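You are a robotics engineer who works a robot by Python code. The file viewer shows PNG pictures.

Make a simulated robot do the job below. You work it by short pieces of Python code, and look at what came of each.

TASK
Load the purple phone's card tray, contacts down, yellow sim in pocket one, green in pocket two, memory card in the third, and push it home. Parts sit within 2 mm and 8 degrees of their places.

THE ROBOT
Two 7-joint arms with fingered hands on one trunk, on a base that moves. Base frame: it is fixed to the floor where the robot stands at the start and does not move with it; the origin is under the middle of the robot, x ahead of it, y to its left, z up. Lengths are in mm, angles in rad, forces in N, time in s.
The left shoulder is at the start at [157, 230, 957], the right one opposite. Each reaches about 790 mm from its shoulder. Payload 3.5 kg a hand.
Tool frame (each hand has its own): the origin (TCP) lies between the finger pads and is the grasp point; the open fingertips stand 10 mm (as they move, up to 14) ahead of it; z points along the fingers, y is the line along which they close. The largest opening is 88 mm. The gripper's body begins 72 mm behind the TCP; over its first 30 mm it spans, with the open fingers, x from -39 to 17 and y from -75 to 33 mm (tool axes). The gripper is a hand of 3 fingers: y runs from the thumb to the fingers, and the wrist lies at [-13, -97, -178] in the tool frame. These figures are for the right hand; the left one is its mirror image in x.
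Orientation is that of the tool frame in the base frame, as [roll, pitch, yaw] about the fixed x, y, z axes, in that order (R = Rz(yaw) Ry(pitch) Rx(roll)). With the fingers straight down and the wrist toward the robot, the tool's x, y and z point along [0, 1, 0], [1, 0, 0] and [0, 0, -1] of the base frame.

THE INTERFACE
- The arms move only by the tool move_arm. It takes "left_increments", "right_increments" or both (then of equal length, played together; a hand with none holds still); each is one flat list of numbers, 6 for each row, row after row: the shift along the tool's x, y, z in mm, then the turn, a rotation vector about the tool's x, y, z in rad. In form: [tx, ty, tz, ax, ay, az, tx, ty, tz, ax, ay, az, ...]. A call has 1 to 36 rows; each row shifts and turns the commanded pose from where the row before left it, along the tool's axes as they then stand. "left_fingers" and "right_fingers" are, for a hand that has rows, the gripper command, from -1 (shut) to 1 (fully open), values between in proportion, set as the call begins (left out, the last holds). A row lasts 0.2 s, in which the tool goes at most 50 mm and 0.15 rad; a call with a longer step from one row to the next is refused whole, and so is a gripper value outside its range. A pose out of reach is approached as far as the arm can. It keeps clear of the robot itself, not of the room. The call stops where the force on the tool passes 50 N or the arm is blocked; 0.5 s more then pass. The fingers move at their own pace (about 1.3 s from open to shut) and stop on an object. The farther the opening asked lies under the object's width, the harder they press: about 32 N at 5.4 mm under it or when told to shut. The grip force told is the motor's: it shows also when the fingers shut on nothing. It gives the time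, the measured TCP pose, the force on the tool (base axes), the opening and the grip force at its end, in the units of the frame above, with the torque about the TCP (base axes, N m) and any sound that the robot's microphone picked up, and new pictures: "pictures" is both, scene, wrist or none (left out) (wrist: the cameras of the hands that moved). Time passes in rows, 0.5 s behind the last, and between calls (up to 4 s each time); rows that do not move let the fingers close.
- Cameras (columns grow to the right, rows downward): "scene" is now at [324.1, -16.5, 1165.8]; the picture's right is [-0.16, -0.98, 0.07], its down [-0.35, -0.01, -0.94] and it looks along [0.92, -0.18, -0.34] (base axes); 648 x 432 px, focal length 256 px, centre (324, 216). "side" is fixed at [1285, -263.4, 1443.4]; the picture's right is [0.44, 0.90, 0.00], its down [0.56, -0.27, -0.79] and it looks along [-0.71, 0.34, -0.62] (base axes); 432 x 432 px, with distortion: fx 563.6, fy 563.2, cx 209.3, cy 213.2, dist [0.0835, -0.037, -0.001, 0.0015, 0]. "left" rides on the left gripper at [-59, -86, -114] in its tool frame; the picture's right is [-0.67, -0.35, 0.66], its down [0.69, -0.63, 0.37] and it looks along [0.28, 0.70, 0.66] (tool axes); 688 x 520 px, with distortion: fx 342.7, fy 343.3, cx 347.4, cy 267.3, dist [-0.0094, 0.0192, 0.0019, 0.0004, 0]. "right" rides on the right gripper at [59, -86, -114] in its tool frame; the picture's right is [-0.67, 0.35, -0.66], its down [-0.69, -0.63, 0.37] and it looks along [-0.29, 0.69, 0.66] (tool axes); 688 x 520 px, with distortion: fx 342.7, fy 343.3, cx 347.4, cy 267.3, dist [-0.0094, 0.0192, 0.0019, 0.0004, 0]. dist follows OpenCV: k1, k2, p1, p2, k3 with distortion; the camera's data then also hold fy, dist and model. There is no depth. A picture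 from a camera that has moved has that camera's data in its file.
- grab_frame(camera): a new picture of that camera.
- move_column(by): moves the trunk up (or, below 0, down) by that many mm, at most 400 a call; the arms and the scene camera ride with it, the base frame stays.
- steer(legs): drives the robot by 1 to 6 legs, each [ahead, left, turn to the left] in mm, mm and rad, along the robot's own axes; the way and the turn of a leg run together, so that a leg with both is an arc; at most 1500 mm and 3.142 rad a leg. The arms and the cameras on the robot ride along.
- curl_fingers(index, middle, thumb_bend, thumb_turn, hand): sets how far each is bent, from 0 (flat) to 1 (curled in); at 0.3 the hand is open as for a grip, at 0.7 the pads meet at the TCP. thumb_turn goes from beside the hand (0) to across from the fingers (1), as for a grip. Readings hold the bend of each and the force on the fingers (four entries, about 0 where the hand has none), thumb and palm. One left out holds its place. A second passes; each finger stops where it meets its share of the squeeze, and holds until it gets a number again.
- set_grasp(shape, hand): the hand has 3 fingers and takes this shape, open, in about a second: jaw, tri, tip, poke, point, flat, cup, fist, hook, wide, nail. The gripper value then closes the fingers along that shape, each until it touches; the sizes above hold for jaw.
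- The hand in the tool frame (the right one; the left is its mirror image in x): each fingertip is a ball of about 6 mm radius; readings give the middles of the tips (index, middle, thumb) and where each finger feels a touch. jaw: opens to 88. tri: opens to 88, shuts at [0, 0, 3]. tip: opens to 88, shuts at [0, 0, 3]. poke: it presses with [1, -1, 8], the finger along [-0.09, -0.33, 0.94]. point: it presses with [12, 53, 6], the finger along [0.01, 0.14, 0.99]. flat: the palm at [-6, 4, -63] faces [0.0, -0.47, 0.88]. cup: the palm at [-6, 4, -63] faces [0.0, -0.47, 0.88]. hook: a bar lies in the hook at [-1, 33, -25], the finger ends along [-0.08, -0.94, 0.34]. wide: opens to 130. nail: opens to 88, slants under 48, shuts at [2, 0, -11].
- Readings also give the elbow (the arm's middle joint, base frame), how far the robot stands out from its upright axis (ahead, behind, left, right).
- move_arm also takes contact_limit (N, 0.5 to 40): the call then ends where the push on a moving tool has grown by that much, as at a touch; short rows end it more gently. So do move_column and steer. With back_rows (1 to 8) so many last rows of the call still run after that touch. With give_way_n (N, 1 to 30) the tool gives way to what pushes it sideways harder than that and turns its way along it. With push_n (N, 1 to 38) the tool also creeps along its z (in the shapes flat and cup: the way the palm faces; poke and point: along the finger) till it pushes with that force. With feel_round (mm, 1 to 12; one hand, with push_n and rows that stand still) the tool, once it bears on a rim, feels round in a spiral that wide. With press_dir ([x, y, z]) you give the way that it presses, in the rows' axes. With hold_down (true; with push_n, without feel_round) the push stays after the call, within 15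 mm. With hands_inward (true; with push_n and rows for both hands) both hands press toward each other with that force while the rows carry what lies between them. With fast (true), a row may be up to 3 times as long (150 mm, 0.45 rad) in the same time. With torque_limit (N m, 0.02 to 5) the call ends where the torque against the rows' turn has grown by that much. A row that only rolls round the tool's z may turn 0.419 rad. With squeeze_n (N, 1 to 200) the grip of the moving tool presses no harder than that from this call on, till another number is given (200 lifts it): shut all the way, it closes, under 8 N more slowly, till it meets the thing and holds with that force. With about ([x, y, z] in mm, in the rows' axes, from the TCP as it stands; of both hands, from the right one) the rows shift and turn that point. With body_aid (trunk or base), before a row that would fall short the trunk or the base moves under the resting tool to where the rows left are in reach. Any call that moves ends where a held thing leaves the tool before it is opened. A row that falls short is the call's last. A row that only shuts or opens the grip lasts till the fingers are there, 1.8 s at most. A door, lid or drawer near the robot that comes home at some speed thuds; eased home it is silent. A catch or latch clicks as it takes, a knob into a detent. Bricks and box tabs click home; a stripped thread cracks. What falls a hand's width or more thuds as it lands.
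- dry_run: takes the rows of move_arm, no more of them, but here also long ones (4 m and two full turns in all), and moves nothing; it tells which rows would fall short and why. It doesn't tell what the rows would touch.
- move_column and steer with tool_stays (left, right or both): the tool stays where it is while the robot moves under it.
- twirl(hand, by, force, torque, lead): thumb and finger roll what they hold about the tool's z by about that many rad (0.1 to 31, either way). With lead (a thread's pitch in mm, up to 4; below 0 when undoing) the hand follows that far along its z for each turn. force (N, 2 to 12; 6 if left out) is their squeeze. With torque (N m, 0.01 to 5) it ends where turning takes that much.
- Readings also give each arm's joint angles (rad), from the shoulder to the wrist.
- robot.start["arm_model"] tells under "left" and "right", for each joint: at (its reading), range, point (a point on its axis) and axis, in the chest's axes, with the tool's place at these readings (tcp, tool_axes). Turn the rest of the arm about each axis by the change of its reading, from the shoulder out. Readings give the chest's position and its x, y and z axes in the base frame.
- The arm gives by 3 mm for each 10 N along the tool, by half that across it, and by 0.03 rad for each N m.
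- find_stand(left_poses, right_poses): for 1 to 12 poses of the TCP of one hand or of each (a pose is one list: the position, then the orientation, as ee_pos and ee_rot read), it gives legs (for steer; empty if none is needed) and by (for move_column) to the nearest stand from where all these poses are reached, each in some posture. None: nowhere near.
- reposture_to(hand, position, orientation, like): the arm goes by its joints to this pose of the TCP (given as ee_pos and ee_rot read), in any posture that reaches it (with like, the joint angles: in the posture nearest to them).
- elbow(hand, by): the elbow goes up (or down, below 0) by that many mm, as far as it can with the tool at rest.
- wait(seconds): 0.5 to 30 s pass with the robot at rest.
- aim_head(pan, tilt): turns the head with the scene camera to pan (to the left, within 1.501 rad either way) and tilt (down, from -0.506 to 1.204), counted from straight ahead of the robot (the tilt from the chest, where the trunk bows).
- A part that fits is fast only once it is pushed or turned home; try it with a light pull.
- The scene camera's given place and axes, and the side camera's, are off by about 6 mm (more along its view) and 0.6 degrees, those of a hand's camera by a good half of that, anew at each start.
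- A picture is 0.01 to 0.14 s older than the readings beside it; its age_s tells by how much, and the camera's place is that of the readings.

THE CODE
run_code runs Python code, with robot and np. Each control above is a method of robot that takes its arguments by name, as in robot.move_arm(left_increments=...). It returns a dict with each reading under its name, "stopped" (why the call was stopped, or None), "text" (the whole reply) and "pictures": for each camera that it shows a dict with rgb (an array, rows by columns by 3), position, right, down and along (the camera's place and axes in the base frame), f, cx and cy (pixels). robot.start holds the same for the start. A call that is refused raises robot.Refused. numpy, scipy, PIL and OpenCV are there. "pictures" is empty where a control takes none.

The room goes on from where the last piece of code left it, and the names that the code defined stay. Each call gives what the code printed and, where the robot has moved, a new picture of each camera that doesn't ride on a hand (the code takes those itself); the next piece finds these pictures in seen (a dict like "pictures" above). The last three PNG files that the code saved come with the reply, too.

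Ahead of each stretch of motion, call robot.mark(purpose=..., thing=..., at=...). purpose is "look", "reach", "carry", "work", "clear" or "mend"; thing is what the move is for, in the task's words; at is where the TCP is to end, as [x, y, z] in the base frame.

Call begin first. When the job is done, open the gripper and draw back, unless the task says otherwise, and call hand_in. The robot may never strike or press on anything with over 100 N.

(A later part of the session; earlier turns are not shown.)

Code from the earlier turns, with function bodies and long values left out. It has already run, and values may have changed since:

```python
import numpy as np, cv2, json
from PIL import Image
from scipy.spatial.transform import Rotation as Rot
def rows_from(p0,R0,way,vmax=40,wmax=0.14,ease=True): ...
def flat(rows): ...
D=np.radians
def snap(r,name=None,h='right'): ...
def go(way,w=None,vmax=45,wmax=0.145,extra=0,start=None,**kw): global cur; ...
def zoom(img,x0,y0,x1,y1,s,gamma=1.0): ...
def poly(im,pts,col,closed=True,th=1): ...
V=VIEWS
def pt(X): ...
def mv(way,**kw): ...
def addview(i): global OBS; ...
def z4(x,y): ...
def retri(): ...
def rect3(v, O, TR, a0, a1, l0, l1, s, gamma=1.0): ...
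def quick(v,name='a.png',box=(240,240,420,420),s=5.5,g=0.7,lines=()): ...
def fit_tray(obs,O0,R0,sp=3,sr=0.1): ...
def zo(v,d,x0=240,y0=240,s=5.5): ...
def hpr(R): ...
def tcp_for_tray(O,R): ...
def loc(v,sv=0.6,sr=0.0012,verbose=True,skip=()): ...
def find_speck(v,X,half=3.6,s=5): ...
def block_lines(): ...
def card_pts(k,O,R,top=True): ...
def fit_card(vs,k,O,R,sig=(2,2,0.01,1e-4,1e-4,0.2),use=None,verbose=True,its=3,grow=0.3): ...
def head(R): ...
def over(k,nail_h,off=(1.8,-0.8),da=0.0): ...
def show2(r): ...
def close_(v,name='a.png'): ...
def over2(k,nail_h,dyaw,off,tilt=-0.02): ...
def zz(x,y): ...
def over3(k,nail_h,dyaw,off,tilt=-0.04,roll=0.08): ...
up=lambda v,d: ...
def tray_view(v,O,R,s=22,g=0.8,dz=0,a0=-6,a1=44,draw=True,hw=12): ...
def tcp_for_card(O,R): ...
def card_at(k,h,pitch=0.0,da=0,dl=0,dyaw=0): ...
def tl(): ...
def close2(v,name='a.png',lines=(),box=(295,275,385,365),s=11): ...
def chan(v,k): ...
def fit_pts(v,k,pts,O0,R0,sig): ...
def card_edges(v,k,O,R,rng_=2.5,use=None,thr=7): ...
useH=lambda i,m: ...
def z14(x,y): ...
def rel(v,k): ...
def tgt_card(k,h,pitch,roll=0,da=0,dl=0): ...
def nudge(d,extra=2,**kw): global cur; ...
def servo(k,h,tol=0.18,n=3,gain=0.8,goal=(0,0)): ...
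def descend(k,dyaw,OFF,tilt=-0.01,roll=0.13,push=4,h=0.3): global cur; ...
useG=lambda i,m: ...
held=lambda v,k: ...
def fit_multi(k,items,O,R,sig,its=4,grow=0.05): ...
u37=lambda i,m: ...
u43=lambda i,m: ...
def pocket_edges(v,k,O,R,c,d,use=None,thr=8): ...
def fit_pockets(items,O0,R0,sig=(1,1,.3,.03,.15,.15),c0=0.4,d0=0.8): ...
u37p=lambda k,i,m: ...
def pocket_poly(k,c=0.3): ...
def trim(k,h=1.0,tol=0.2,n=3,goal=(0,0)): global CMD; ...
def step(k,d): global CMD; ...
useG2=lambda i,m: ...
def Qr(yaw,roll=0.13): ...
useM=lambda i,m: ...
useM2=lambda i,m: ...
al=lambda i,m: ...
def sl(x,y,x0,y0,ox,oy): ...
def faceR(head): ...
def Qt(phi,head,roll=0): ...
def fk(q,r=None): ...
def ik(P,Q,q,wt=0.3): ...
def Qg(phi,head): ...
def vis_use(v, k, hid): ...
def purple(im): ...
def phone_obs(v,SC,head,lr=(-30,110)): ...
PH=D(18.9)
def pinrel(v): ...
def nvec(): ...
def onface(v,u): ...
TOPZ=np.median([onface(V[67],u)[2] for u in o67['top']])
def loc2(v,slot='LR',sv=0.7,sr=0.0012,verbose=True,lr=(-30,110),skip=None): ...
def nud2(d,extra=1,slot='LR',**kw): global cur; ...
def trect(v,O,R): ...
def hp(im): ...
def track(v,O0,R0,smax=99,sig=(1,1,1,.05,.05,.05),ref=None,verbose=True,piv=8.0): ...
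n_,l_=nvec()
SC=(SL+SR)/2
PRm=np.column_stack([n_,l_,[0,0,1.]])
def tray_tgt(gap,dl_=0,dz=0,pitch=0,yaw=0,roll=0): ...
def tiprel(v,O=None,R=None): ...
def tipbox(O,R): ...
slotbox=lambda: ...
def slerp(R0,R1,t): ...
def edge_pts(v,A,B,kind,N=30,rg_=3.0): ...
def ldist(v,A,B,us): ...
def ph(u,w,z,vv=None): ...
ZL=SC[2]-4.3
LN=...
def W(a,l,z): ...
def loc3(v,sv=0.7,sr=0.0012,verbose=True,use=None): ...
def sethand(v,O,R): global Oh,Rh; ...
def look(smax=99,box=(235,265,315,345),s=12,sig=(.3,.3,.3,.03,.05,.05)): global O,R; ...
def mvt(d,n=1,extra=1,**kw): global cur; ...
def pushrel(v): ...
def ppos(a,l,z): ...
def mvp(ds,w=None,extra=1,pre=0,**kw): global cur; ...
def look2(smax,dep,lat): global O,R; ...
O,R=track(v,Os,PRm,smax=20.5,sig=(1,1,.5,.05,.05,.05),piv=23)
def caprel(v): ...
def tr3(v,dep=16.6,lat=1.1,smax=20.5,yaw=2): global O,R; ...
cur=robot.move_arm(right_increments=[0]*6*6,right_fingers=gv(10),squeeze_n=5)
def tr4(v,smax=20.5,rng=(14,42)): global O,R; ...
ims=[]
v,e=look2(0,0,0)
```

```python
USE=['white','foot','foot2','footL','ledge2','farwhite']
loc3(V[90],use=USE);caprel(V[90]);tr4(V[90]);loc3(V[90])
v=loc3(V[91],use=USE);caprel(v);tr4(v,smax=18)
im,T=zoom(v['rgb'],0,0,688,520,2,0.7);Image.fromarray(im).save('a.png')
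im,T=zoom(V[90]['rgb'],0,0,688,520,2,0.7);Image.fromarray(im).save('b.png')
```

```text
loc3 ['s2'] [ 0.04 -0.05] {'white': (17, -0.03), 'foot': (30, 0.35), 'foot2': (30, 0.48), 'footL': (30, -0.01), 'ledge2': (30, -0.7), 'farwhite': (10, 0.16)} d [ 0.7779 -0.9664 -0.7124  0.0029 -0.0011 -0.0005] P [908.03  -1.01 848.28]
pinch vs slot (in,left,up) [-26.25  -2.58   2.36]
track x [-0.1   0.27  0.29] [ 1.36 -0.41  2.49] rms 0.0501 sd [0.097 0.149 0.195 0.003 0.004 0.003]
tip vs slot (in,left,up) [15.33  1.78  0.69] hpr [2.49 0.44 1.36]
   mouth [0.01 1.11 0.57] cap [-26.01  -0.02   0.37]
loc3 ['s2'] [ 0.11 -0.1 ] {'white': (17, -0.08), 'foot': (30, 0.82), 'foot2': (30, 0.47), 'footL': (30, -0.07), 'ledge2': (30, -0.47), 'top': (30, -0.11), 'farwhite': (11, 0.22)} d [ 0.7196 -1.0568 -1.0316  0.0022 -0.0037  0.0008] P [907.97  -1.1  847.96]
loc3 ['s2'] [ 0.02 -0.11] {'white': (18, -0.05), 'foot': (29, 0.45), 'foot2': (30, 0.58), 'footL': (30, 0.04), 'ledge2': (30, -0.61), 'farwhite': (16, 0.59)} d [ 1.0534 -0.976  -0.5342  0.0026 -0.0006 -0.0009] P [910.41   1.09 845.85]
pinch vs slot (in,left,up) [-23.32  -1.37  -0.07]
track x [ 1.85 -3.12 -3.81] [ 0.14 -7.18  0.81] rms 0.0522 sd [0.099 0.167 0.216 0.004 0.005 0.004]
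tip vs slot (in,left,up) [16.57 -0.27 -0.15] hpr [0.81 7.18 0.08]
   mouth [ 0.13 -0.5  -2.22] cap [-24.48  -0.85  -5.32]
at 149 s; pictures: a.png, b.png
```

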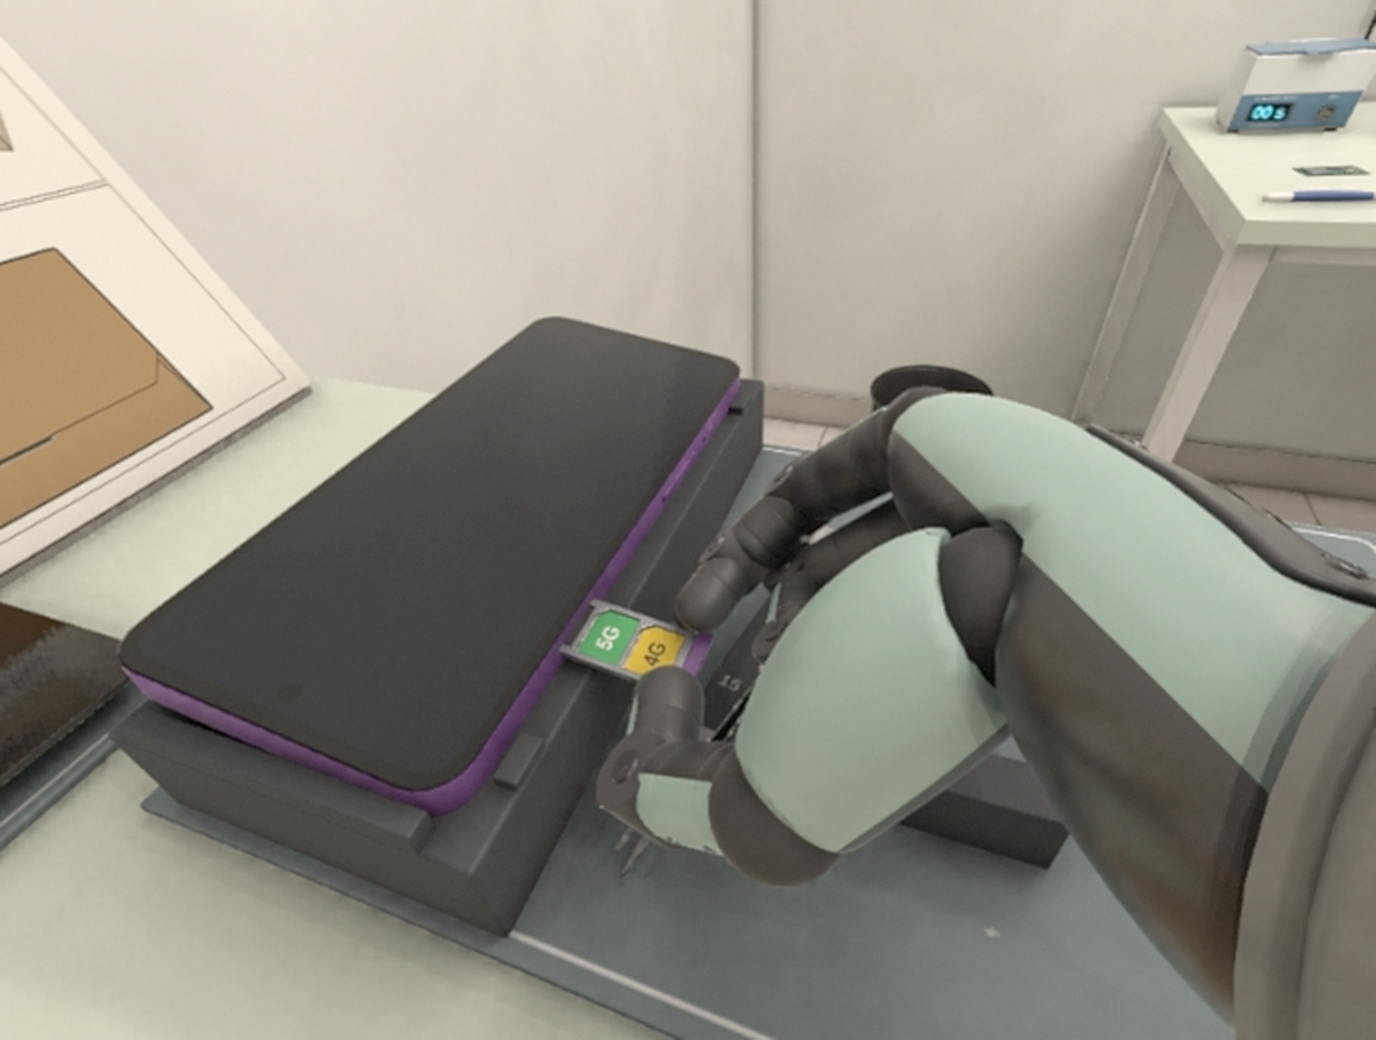

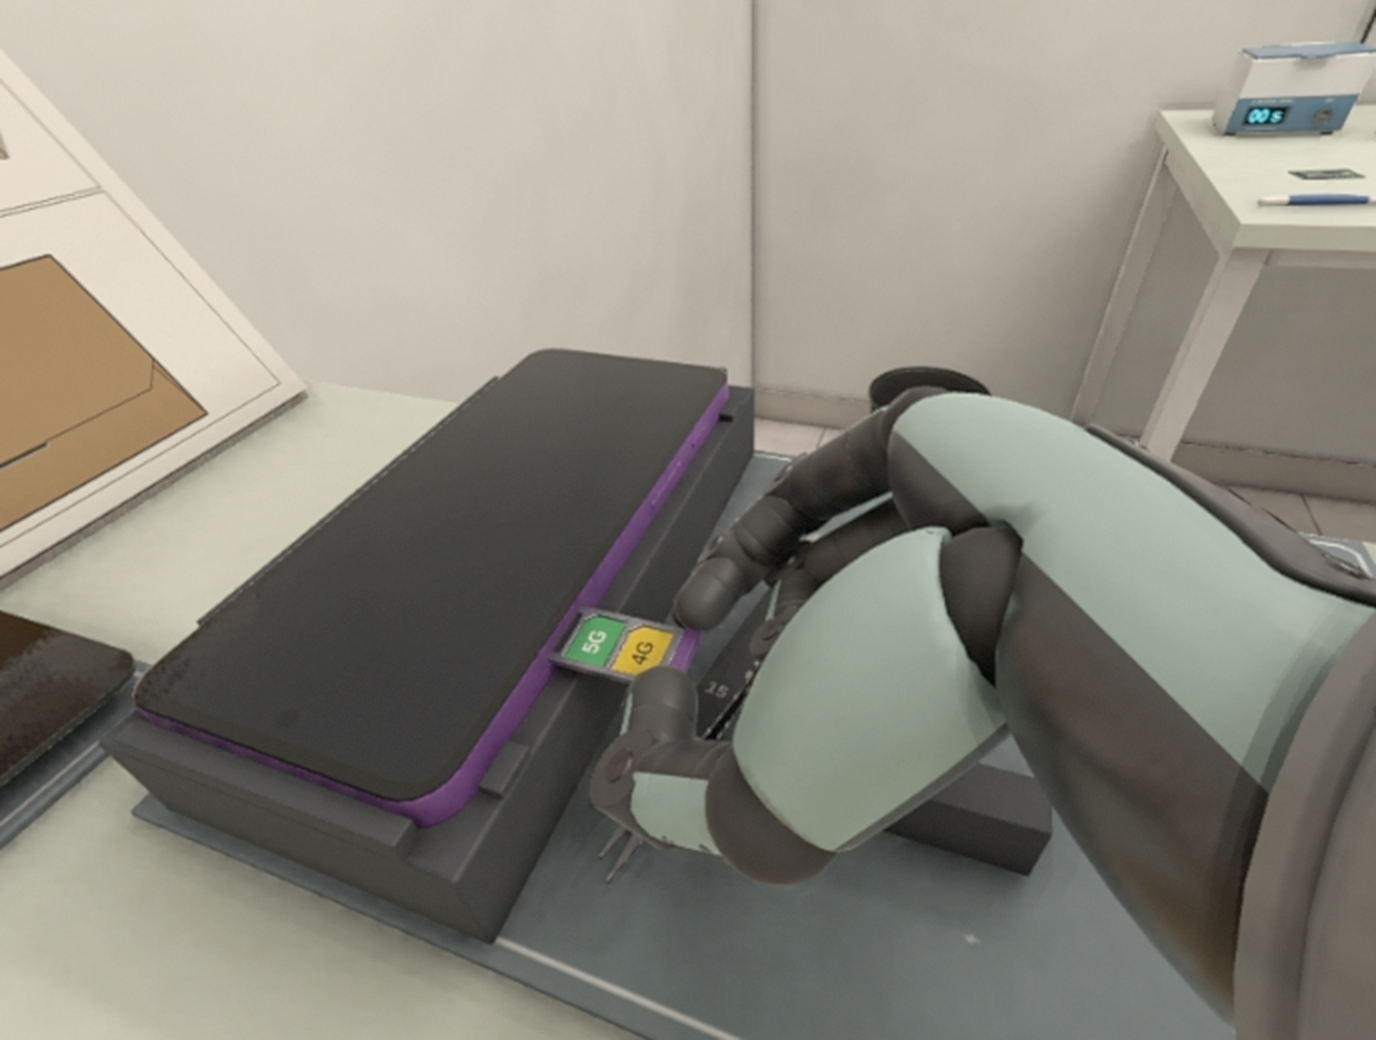

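```python
def phone_foot(v,verbose=True):
    out=[]
    for l0,l1 in ((14,24),(-35,-20),(-75,-55)):
        im,_=rect3(v,np.array([*SC[:2],ZL]),PRm,-4,5,l0,l1,10);c=purple(im).mean(0);xs=-4+(np.arange(len(c))+.5)/10
        lo=np.median(c[:12]);j=np.argmax(c);hi=c[j];k=np.where(c[:j]<(lo+hi)/2)[0][-1]
        out.append(xs[k]+((lo+hi)/2-c[k])/(c[k+1]-c[k])/10)
    top=edge_pts(v,*LN['top'][:2],'purple');t=np.median(ldist(v,*LN['top'][:2],top))
    im,_=rect3(v,np.array([*SC[:2],TOPZ]),PRm,10,70,36,56,8);pu=purple(im);ls=56-(np.arange(im.shape[0])+.5)/8;le=[]
    for x0 in (0,380):
        c=pu[:,x0:x0+100].mean(1);j=np.argmax(c);k=j+np.where(c[j:]<c[j]/2)[0][0];le.append(ls[k-1]-(c[k-1]-c[j]/2)/(c[k-1]-c[k])/8)
    if verbose: print('phone foot a',np.round(out,2),'top edge px',round(t,2),'left end l',np.round(le,2))
    return out
for i in (77,79,80,81,83,86,88,90,91):
    loc3(V[i],use=USE,verbose=False);print(i,end=' ');phone_foot(V[i])
ims=[]
for i in (90,91):
    im,T=rect3(V[i],np.array([*SC[:2],ZL]),PRm,-28,12,-20,50,12,0.5);poly(im,T([(0,-20),(0,50)]),(255,0,0));ims.append(im)
Image.fromarray(np.hstack(ims)).save('a.png')
Image.fromarray(seen['side']['rgb']).crop((190,320,400,432)).resize((1260,672),Image.LANCZOS).save('b.png')
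```

```text
77 phone foot a [0.1  0.14 0.17] top edge px -0.21 left end l [45.48 45.32]
79 phone foot a [ 0.04 -0.02  0.06] top edge px -0.07 left end l [45.35 45.24]
80 phone foot a [0.63 0.3  0.27] top edge px -0.79 left end l [45.64 45.28]
81 phone foot a [0.42 0.22 0.21] top edge px -0.37 left end l [45.74 45.44]
83 phone foot a [0.41 0.18 0.08] top edge px -0.31 left end l [45.65 45.31]
86 phone foot a [0.46 0.22 0.23] top edge px -0.51 left end l [45.7  45.35]
88 phone foot a [0.43 0.23 0.15] top edge px -0.48 left end l [45.65 45.3 ]
90 phone foot a [0.4  0.24 0.22] top edge px -0.45 left end l [45.66 45.35]
91 phone foot a [1.46 0.83 0.55] top edge px 0.69 left end l [44.96 42.26]
at 149 s; pictures: a.png, b.png
```

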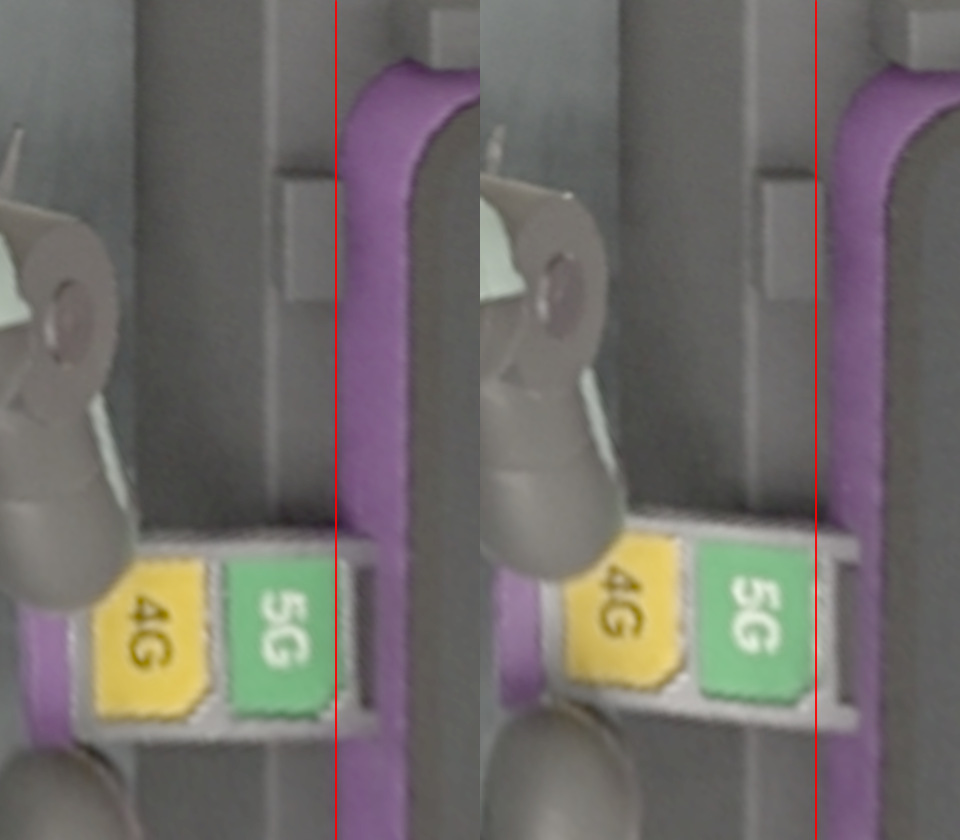

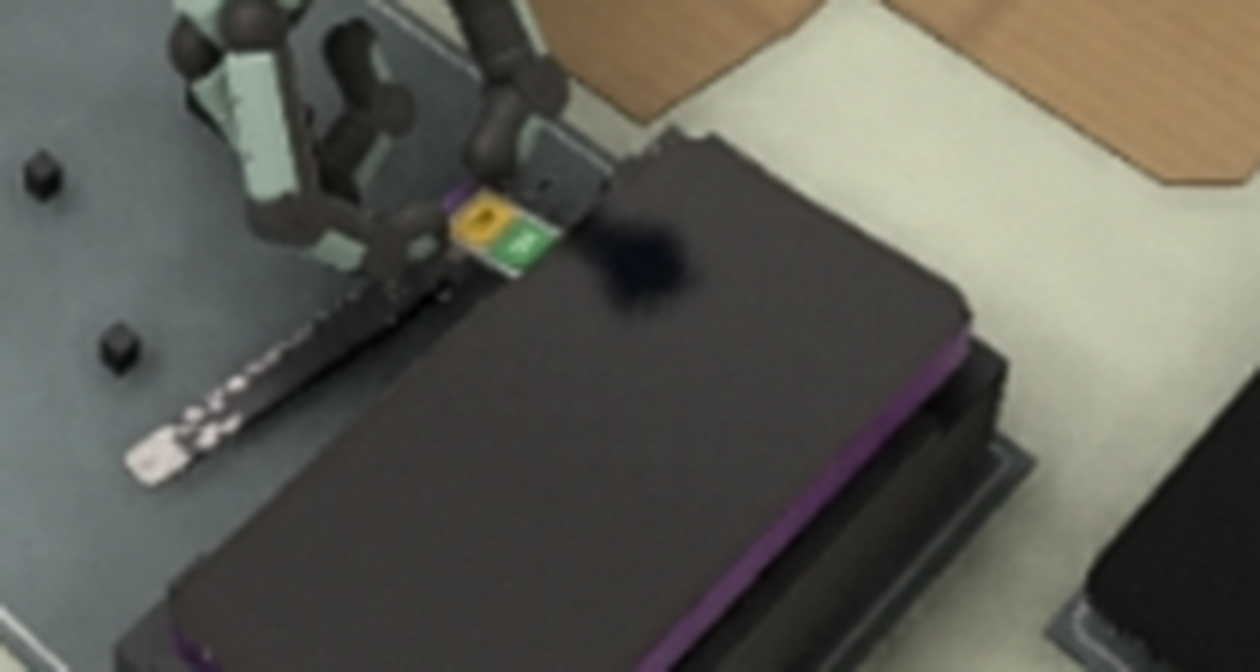

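```python
robot.mark(purpose="mend", thing="phone", at=[float(x) for x in (V[-1]['P']+PRm@[-3,0,4]).round(1)])
def look3(smax=18):
    global O,R
    v=snap(cur);loc3(v,verbose=False,use=USE);e=caprel(v)
    F=cur.get('right_mean force') or cur['right_wrist_force']
    print('F(phone frame)',(PRm.T@np.array(F)).round(2),'ff',cur['right_finger forces'],'w',cur['right_width'],'tips',[(PRm.T@(v['P']+v['Q']@t-SC)).round(1).tolist() for t in v['tips'][[0,2]]],'touch',[None if t is None else (PRm.T@(v['P']+v['Q']@np.array(t)-SC)).round(1).tolist() for t in (cur.get('right_touch') or [])])
    try: phone_foot(v)
    except Exception as ex: print('foot?',ex)
    a,_=zoom(v['rgb'],260,270,388,380,5.6,0.6);b,_=zoom(v['rgb'],20,140,420,480,616/340,0.6)
    Image.fromarray(np.hstack([b[:616],a[:616]])).save('a.png')
    if smax: tr4(v,smax)
    return v,e
mvp([(-0.55,0,0.1)]*5,extra=3,contact_limit=6)
v,e=look3()
```

```text
stop None []
view 92
pinch vs slot (in,left,up) [-24.44  -1.2    1.43]
F(phone frame) [0.94 0.28 1.48] ff [2.9, 0.1, 0.0, 0.1, 2.7, 0.1] w 11.4 tips [[-23.7, -12.2, 0.9], [-25.0, 11.8, 1.4]] touch [[-22.8, -9.5, -3.7], None, [-23.3, 8.7, -2.9]]
phone foot a [1.34 0.77 0.51] top edge px 0.08 left end l [45.27 43.2 ]
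track x [ 1.5  -2.5  -3.06] [ 0.21 -3.8  -0.27] rms 0.0632 sd [0.104 0.171 0.223 0.004 0.005 0.003]
tip vs slot (in,left,up) [16.05 -0.33 -1.03] hpr [-0.28  3.8   0.21]
   mouth [ 0.04 -0.26 -2.09] cap [-25.24  -0.13  -3.77]
at 151 s; pictures: scene, side, a.png
```

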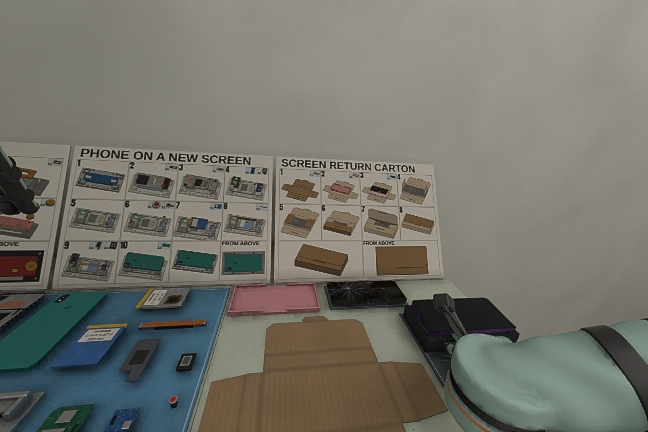

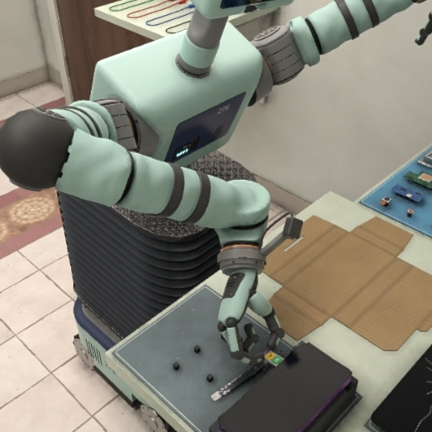

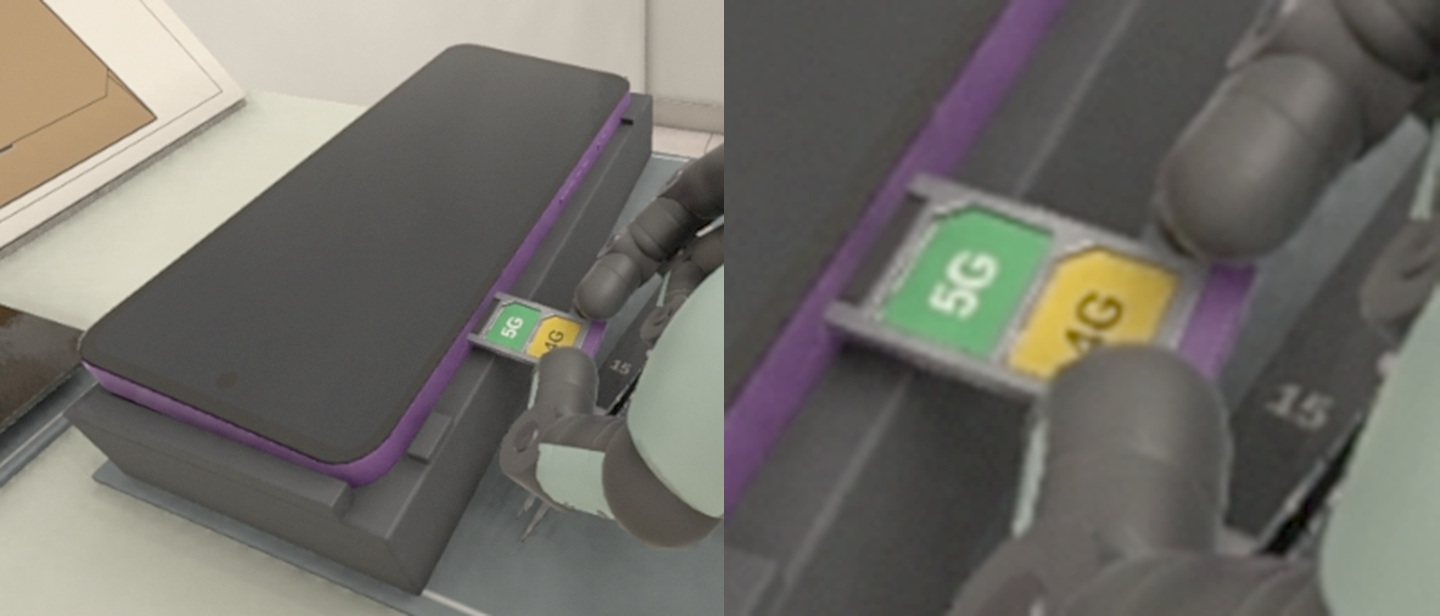

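```python
ims=[]
for i,tilt,da in ((86,0,0.3),(90,0,0.3),(91,7,1.1),(92,4.8,1.05)):
    Rt_=Rot.from_rotvec(l_*-D(tilt)).as_matrix();piv=np.array([*SC[:2],ZL])+n_*da
    C_=piv+Rt_@np.array([0,0,4.3]);FR=Rt_@faceR(PH)
    im,T=rect3(V[i],C_,FR,-18,18,-6,6,20,0.6)
    poly(im,T([(-8.6,-1),(7.6,-1),(7.6,1),(-8.6,1)]),(255,0,0));cv2.putText(im,f'{i}',(5,20),cv2.FONT_HERSHEY_SIMPLEX,0.6,(255,255,0),1)
    ims.append(im)
Image.fromarray(np.vstack([np.hstack(ims[:2]),np.hstack(ims[2:])])).save('a.png')
ims=[zoom(V[i]['rgb'],265,285,365,360,7,0.6)[0] for i in (86,90,91,92)]
Image.fromarray(np.vstack([np.hstack(ims[:2]),np.hstack(ims[2:])])).save('b.png')
```

```text
at 151 s; pictures: a.png, b.png
```

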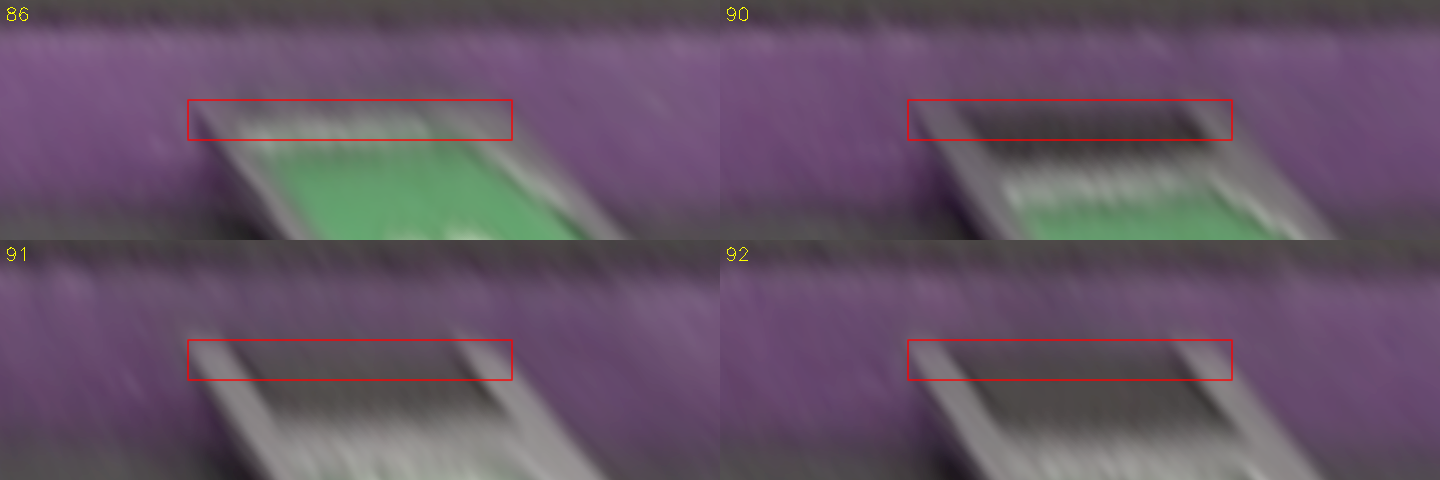

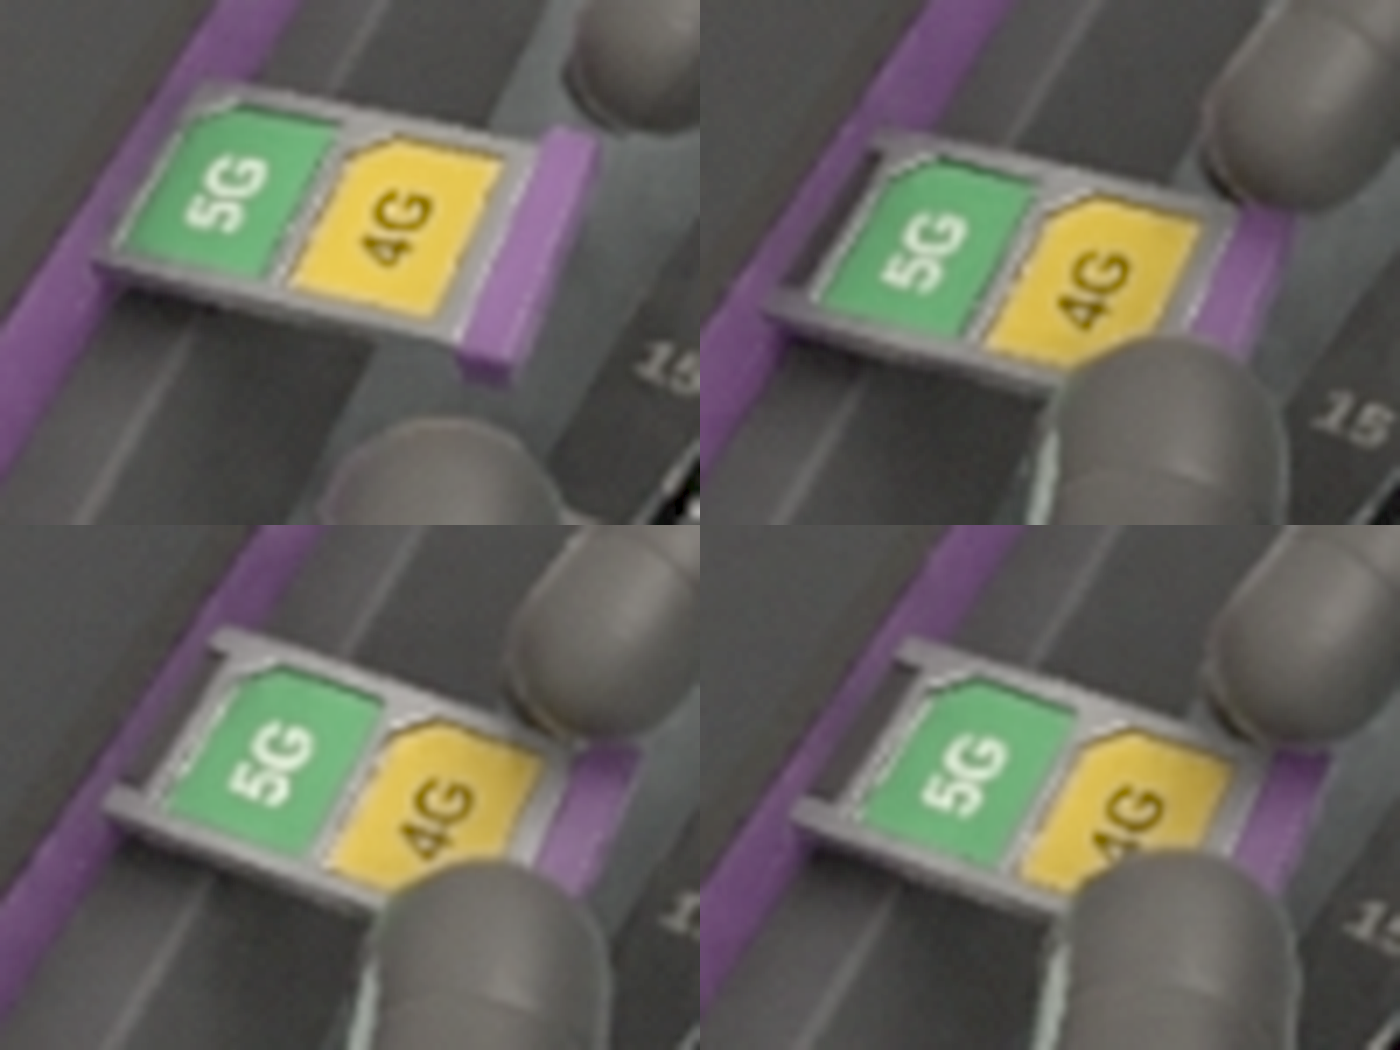

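```python
v=V[-1];e=caprel(v);tg=np.array([5.8,2.0,14.2]);d=tg-e
robot.mark(purpose="mend", thing="phone", at=[float(x) for x in (v['P']+PRm@d).round(1)])
mvp([(0.5,0.8,3.0),(3,1.0,5.5),(8,0.8,3.8),(11,0.6,0.8),(d[0]-22.5,d[1]-3.2,d[2]-13.1)],w=24,pre=3,extra=1,contact_limit=5)
v,e=look3(0)
print(cur['right_joint angles'])
```

```text
pinch vs slot (in,left,up) [-24.44  -1.2    1.43]
stop None []
view 93
pinch vs slot (in,left,up) [ 7.18  1.96 13.21]
F(phone frame) [-0.57 -0.12 -0.8 ] ff [0.0, 0.0, 0.0, 0.1, 0.0, 0.0] w 23.8 tips [[8.5, -17.1, 12.8], [6.7, 20.5, 11.8]] touch []
phone foot a [ 1.39  0.97 -3.02] top edge px -1.54 left end l [45.3  43.21]
[2.541, 1.311, -2.197, 2.131, -2.805, 1.871, -0.515]
at 154 s; pictures: scene, side, a.png
```

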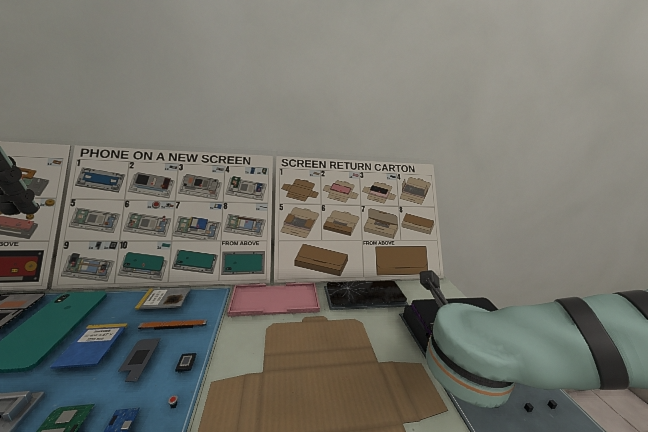

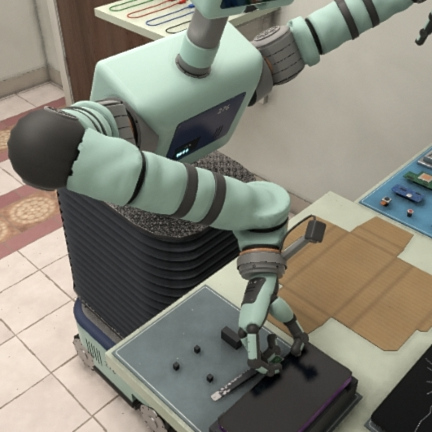

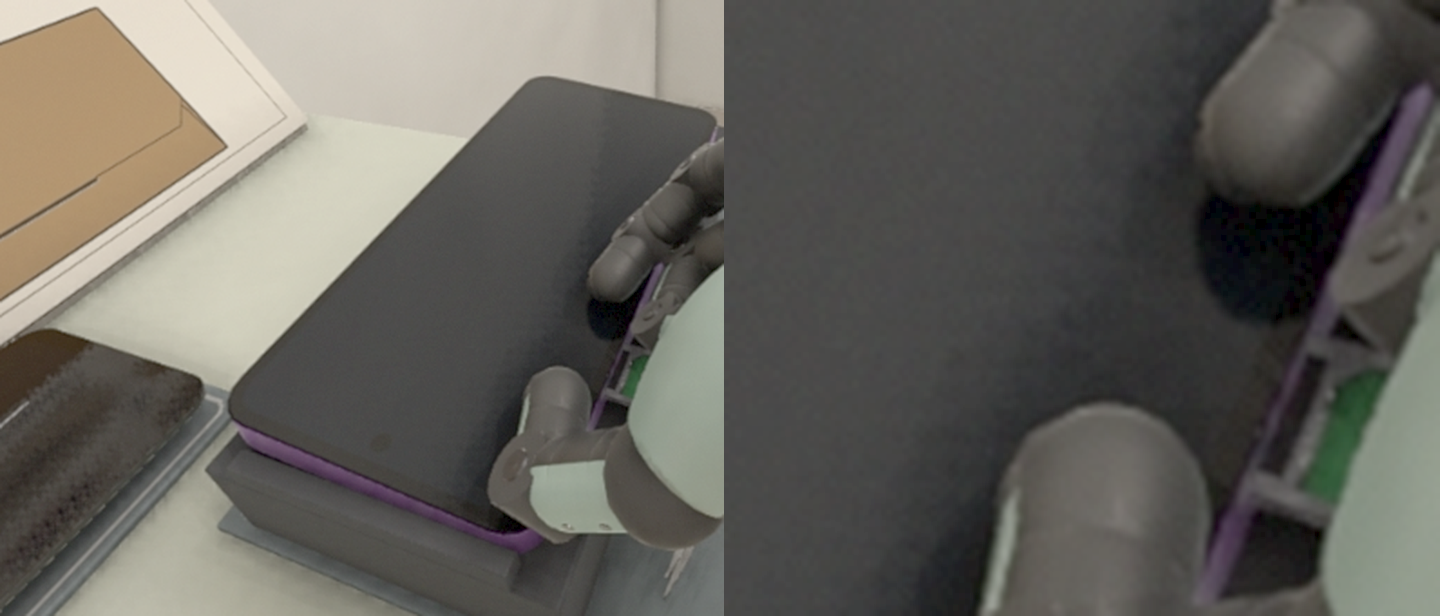

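```python
v=V[-1];dn=[float(x) for x in v['Q'].T@np.array([0,0,-1.])]
mvp([(-0.6,0,-0.6),(-0.4,0,-0.4),(0,0,0),(0,0,0),(0,0,0)]+[(-0.5,0,0)]*7,extra=2,push_n=4.5,press_dir=dn)
v,e=look3(0)
```

```text
stop None []
view 94
pinch vs slot (in,left,up) [ 2.6   2.03 12.01]
F(phone frame) [ 0.98 -0.02  3.95] ff [0.0, 0.0, 0.0, 0.1, 4.6, 0.0] w 25.1 tips [[2.0, -16.2, 11.4], [1.3, 19.9, 10.7]] touch [None, None, [4.1, 20.9, 3.1]]
phone foot a [-1.78  0.88 -1.03] top edge px -0.82 left end l [45.28 43.18]
at 157 s; pictures: scene, side, a.png
```

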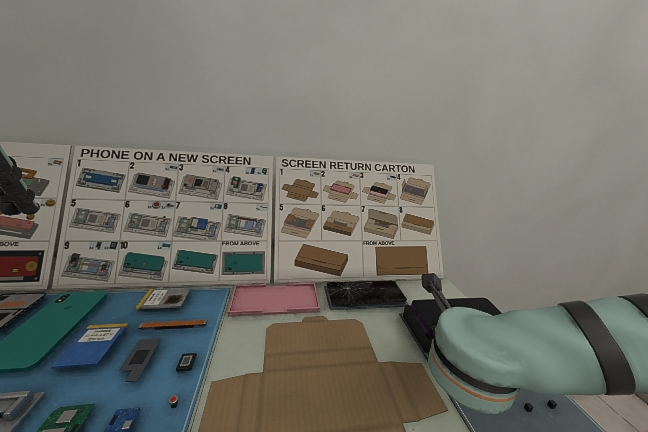

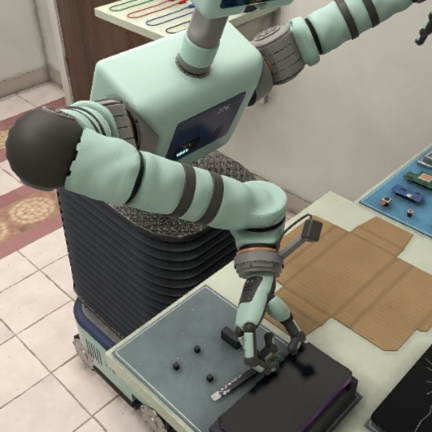

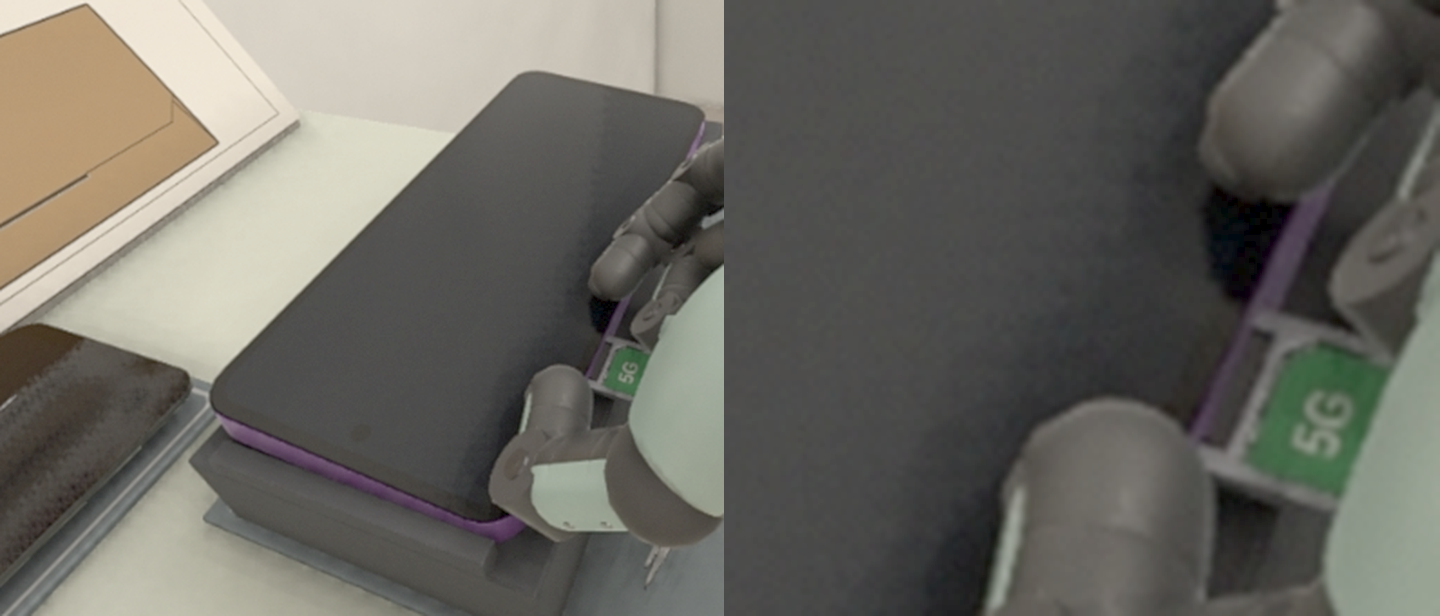

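```python
v=V[-1]
ims=[]
im,T=rect3(V[90],np.array([*SC[:2],TOPZ]),PRm,-8,92,-30,58,7,0.55)
for a in (0,70,75,80): poly(im,T([(a,-30),(a,58)]),(255,0,0))
ims.append(im)
tilt=4.8;Rt_=Rot.from_rotvec(l_*-D(tilt)).as_matrix();piv=np.array([*SC[:2],ZL])+n_*1.05
im,T=rect3(v,piv+Rt_@[0,0,8.93],Rt_@PRm,-8,92,-30,58,7,0.55)
for a in (0,70,75,80): poly(im,T([(a,-30),(a,58)]),(255,0,0))
poly(im,T([(0,45.5),(80,45.5)]),(255,0,0))
ims.append(im);Image.fromarray(np.hstack(ims)).save('a.png')
im,T=zoom(v['rgb'],0,0,688,520,2,0.7);Image.fromarray(im).save('b.png')
```

```text
at 157 s; pictures: a.png, b.png
```

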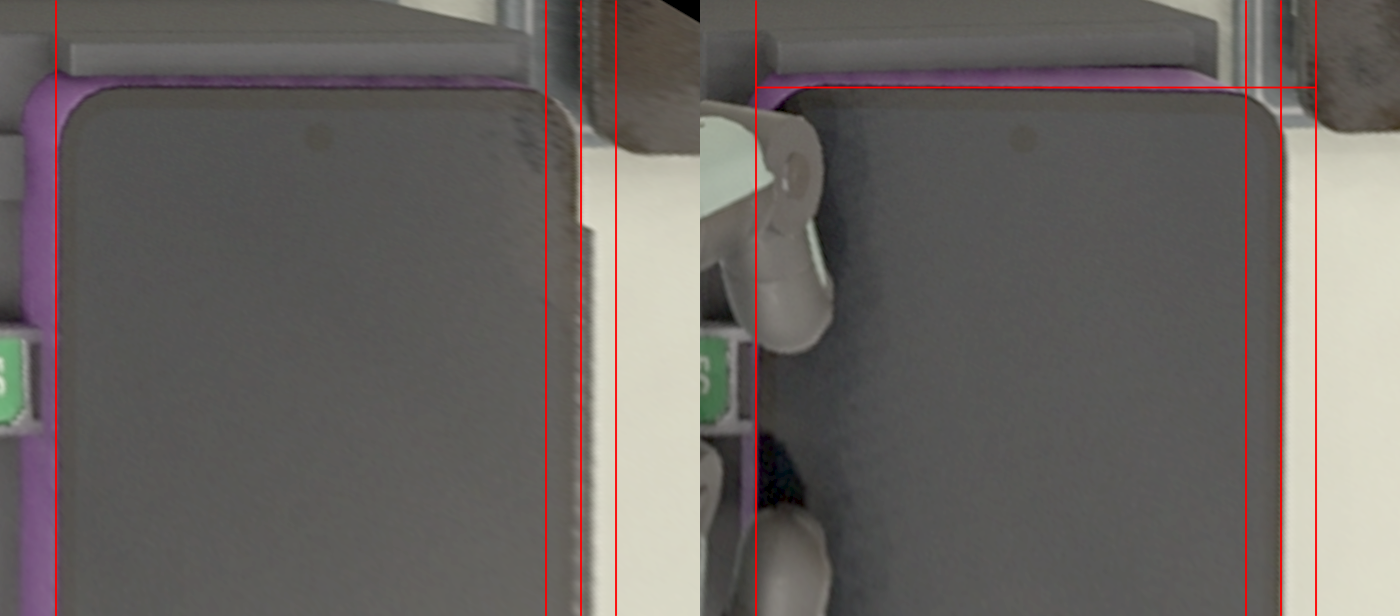

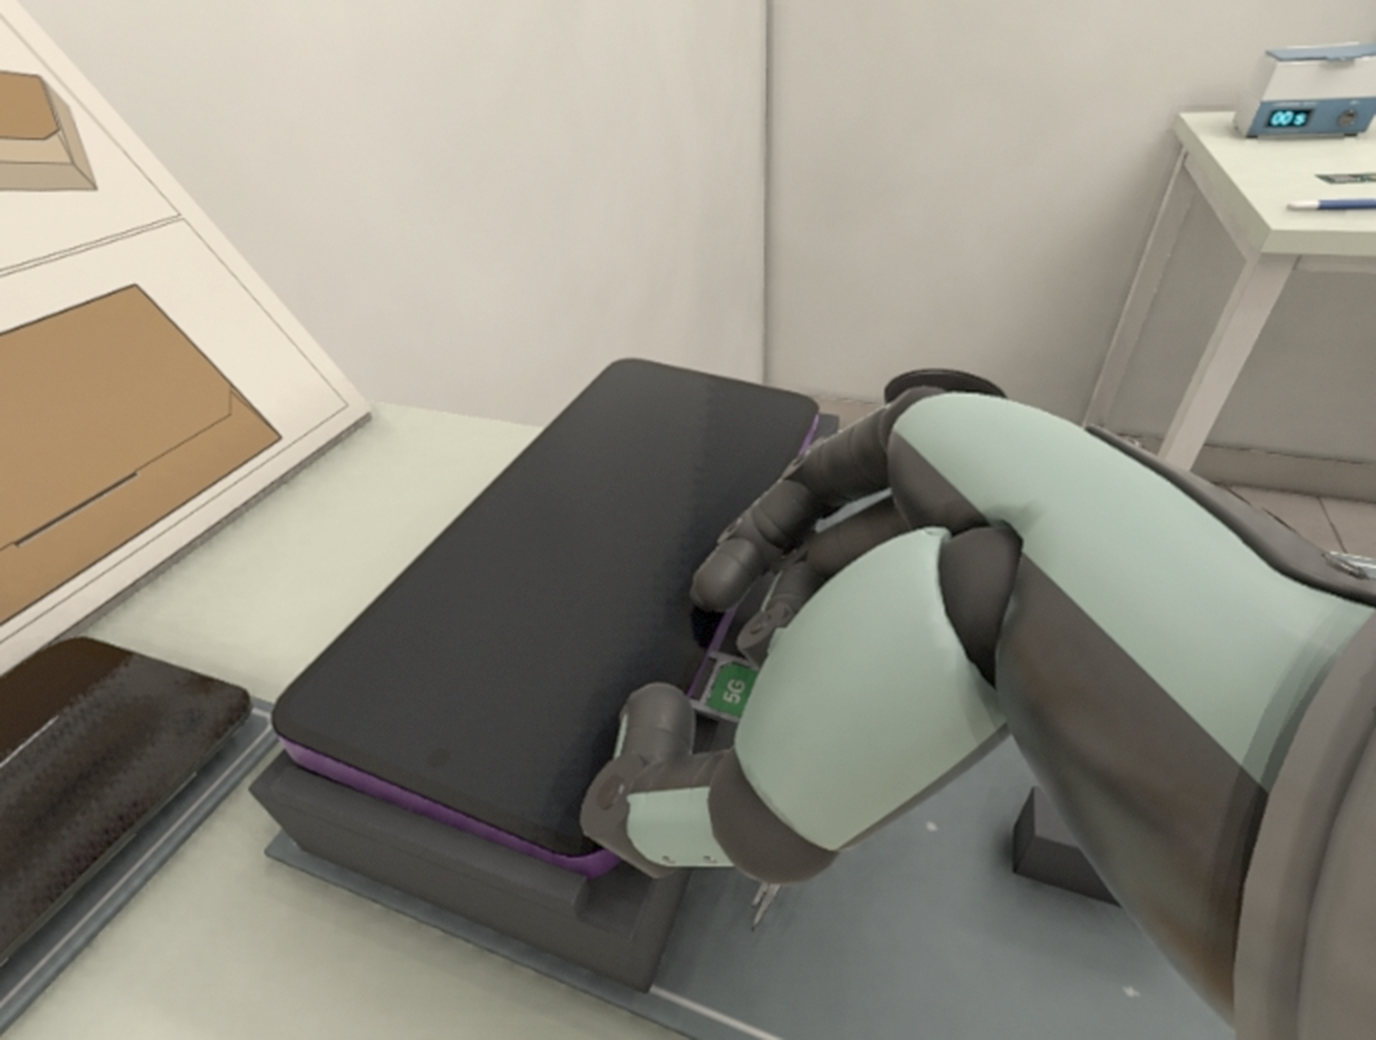

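```python
v=V[-1];Q20=Qg(D(20),PH);PINO=np.array([1.3,-0.3,-11.0])
def at(a,l,z,Q,pin=None): return (SC+PRm@np.array([a,l,z])-Q@(PINO if pin is None else pin),Q)
way=[at(4,2,17,v['Q']),at(20,2,22,slerp(v['Q'],Q20,.25)),at(45,2,24,slerp(v['Q'],Q20,.5)),at(68,2,24,slerp(v['Q'],Q20,.75)),at(81,2,22.5,Q20),at(85,2,18.5,Q20),at(85,2,13.3,Q20)]
rows=rows_from(v['P'],v['Q'],way,45,0.145);r=robot.dry_run(right_increments=flat(rows));print(r['text'])
robot.mark(purpose="mend", thing="phone", at=[float(x) for x in way[-1][0].round(1)])
if 'every row' in r['text']:
    go(way,start=(v['P'],v['Q']),extra=1)
    v=snap(cur);loc3(v,use=['white','footL']);print((PRm.T@(v['P']+v['Q']@PINO-SC)).round(2),[(PRm.T@(v['P']+v['Q']@t-SC)).round(1).tolist() for t in v['tips'][[0,2]]])
    im,T=zoom(v['rgb'],0,0,688,520,2,0.7);Image.fromarray(im).save('a.png')
```

```text
every row is in reach
right fingertips at the last pose, as now bent (base frame): [[1010.0, 21.0, 868.0], [986.0, 37.0, 891.0], [998.0, 56.0, 866.0]]
t 159.2 stop None | pos [1006.    38.6  855.8] yaw -72.9 z [ 0.336  0.047 -0.941] | F [-0.5, -0.1, 0.6] w 25.1 g 0.1
   tips [[1.3, 17.5, -11.2], [-7.1, -3.1, -40.3], [2.1, -18.7, -11.9]] ff [0.0, 0.0, 0.1, 0.0, 0.7, 0.1] q [2.454, 1.014, -2.131, 1.429, -2.272, 1.833, -1.21]
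    ["right joints allow a turn about the tool's z of: [1.571, -1.92]"]
view 95
loc3 ['s1'] [0. 0.] {'footL': (12, -0.05)} d [ 0.024  -0.7759  0.273  -0.      0.     -0.0001] P [1005.85   38.03  855.93]
[83.47  2.79 11.47] [[82.8, -15.0, 12.7], [84.5, 21.2, 11.6]]
at 159 s; pictures: scene, side, a.png
```

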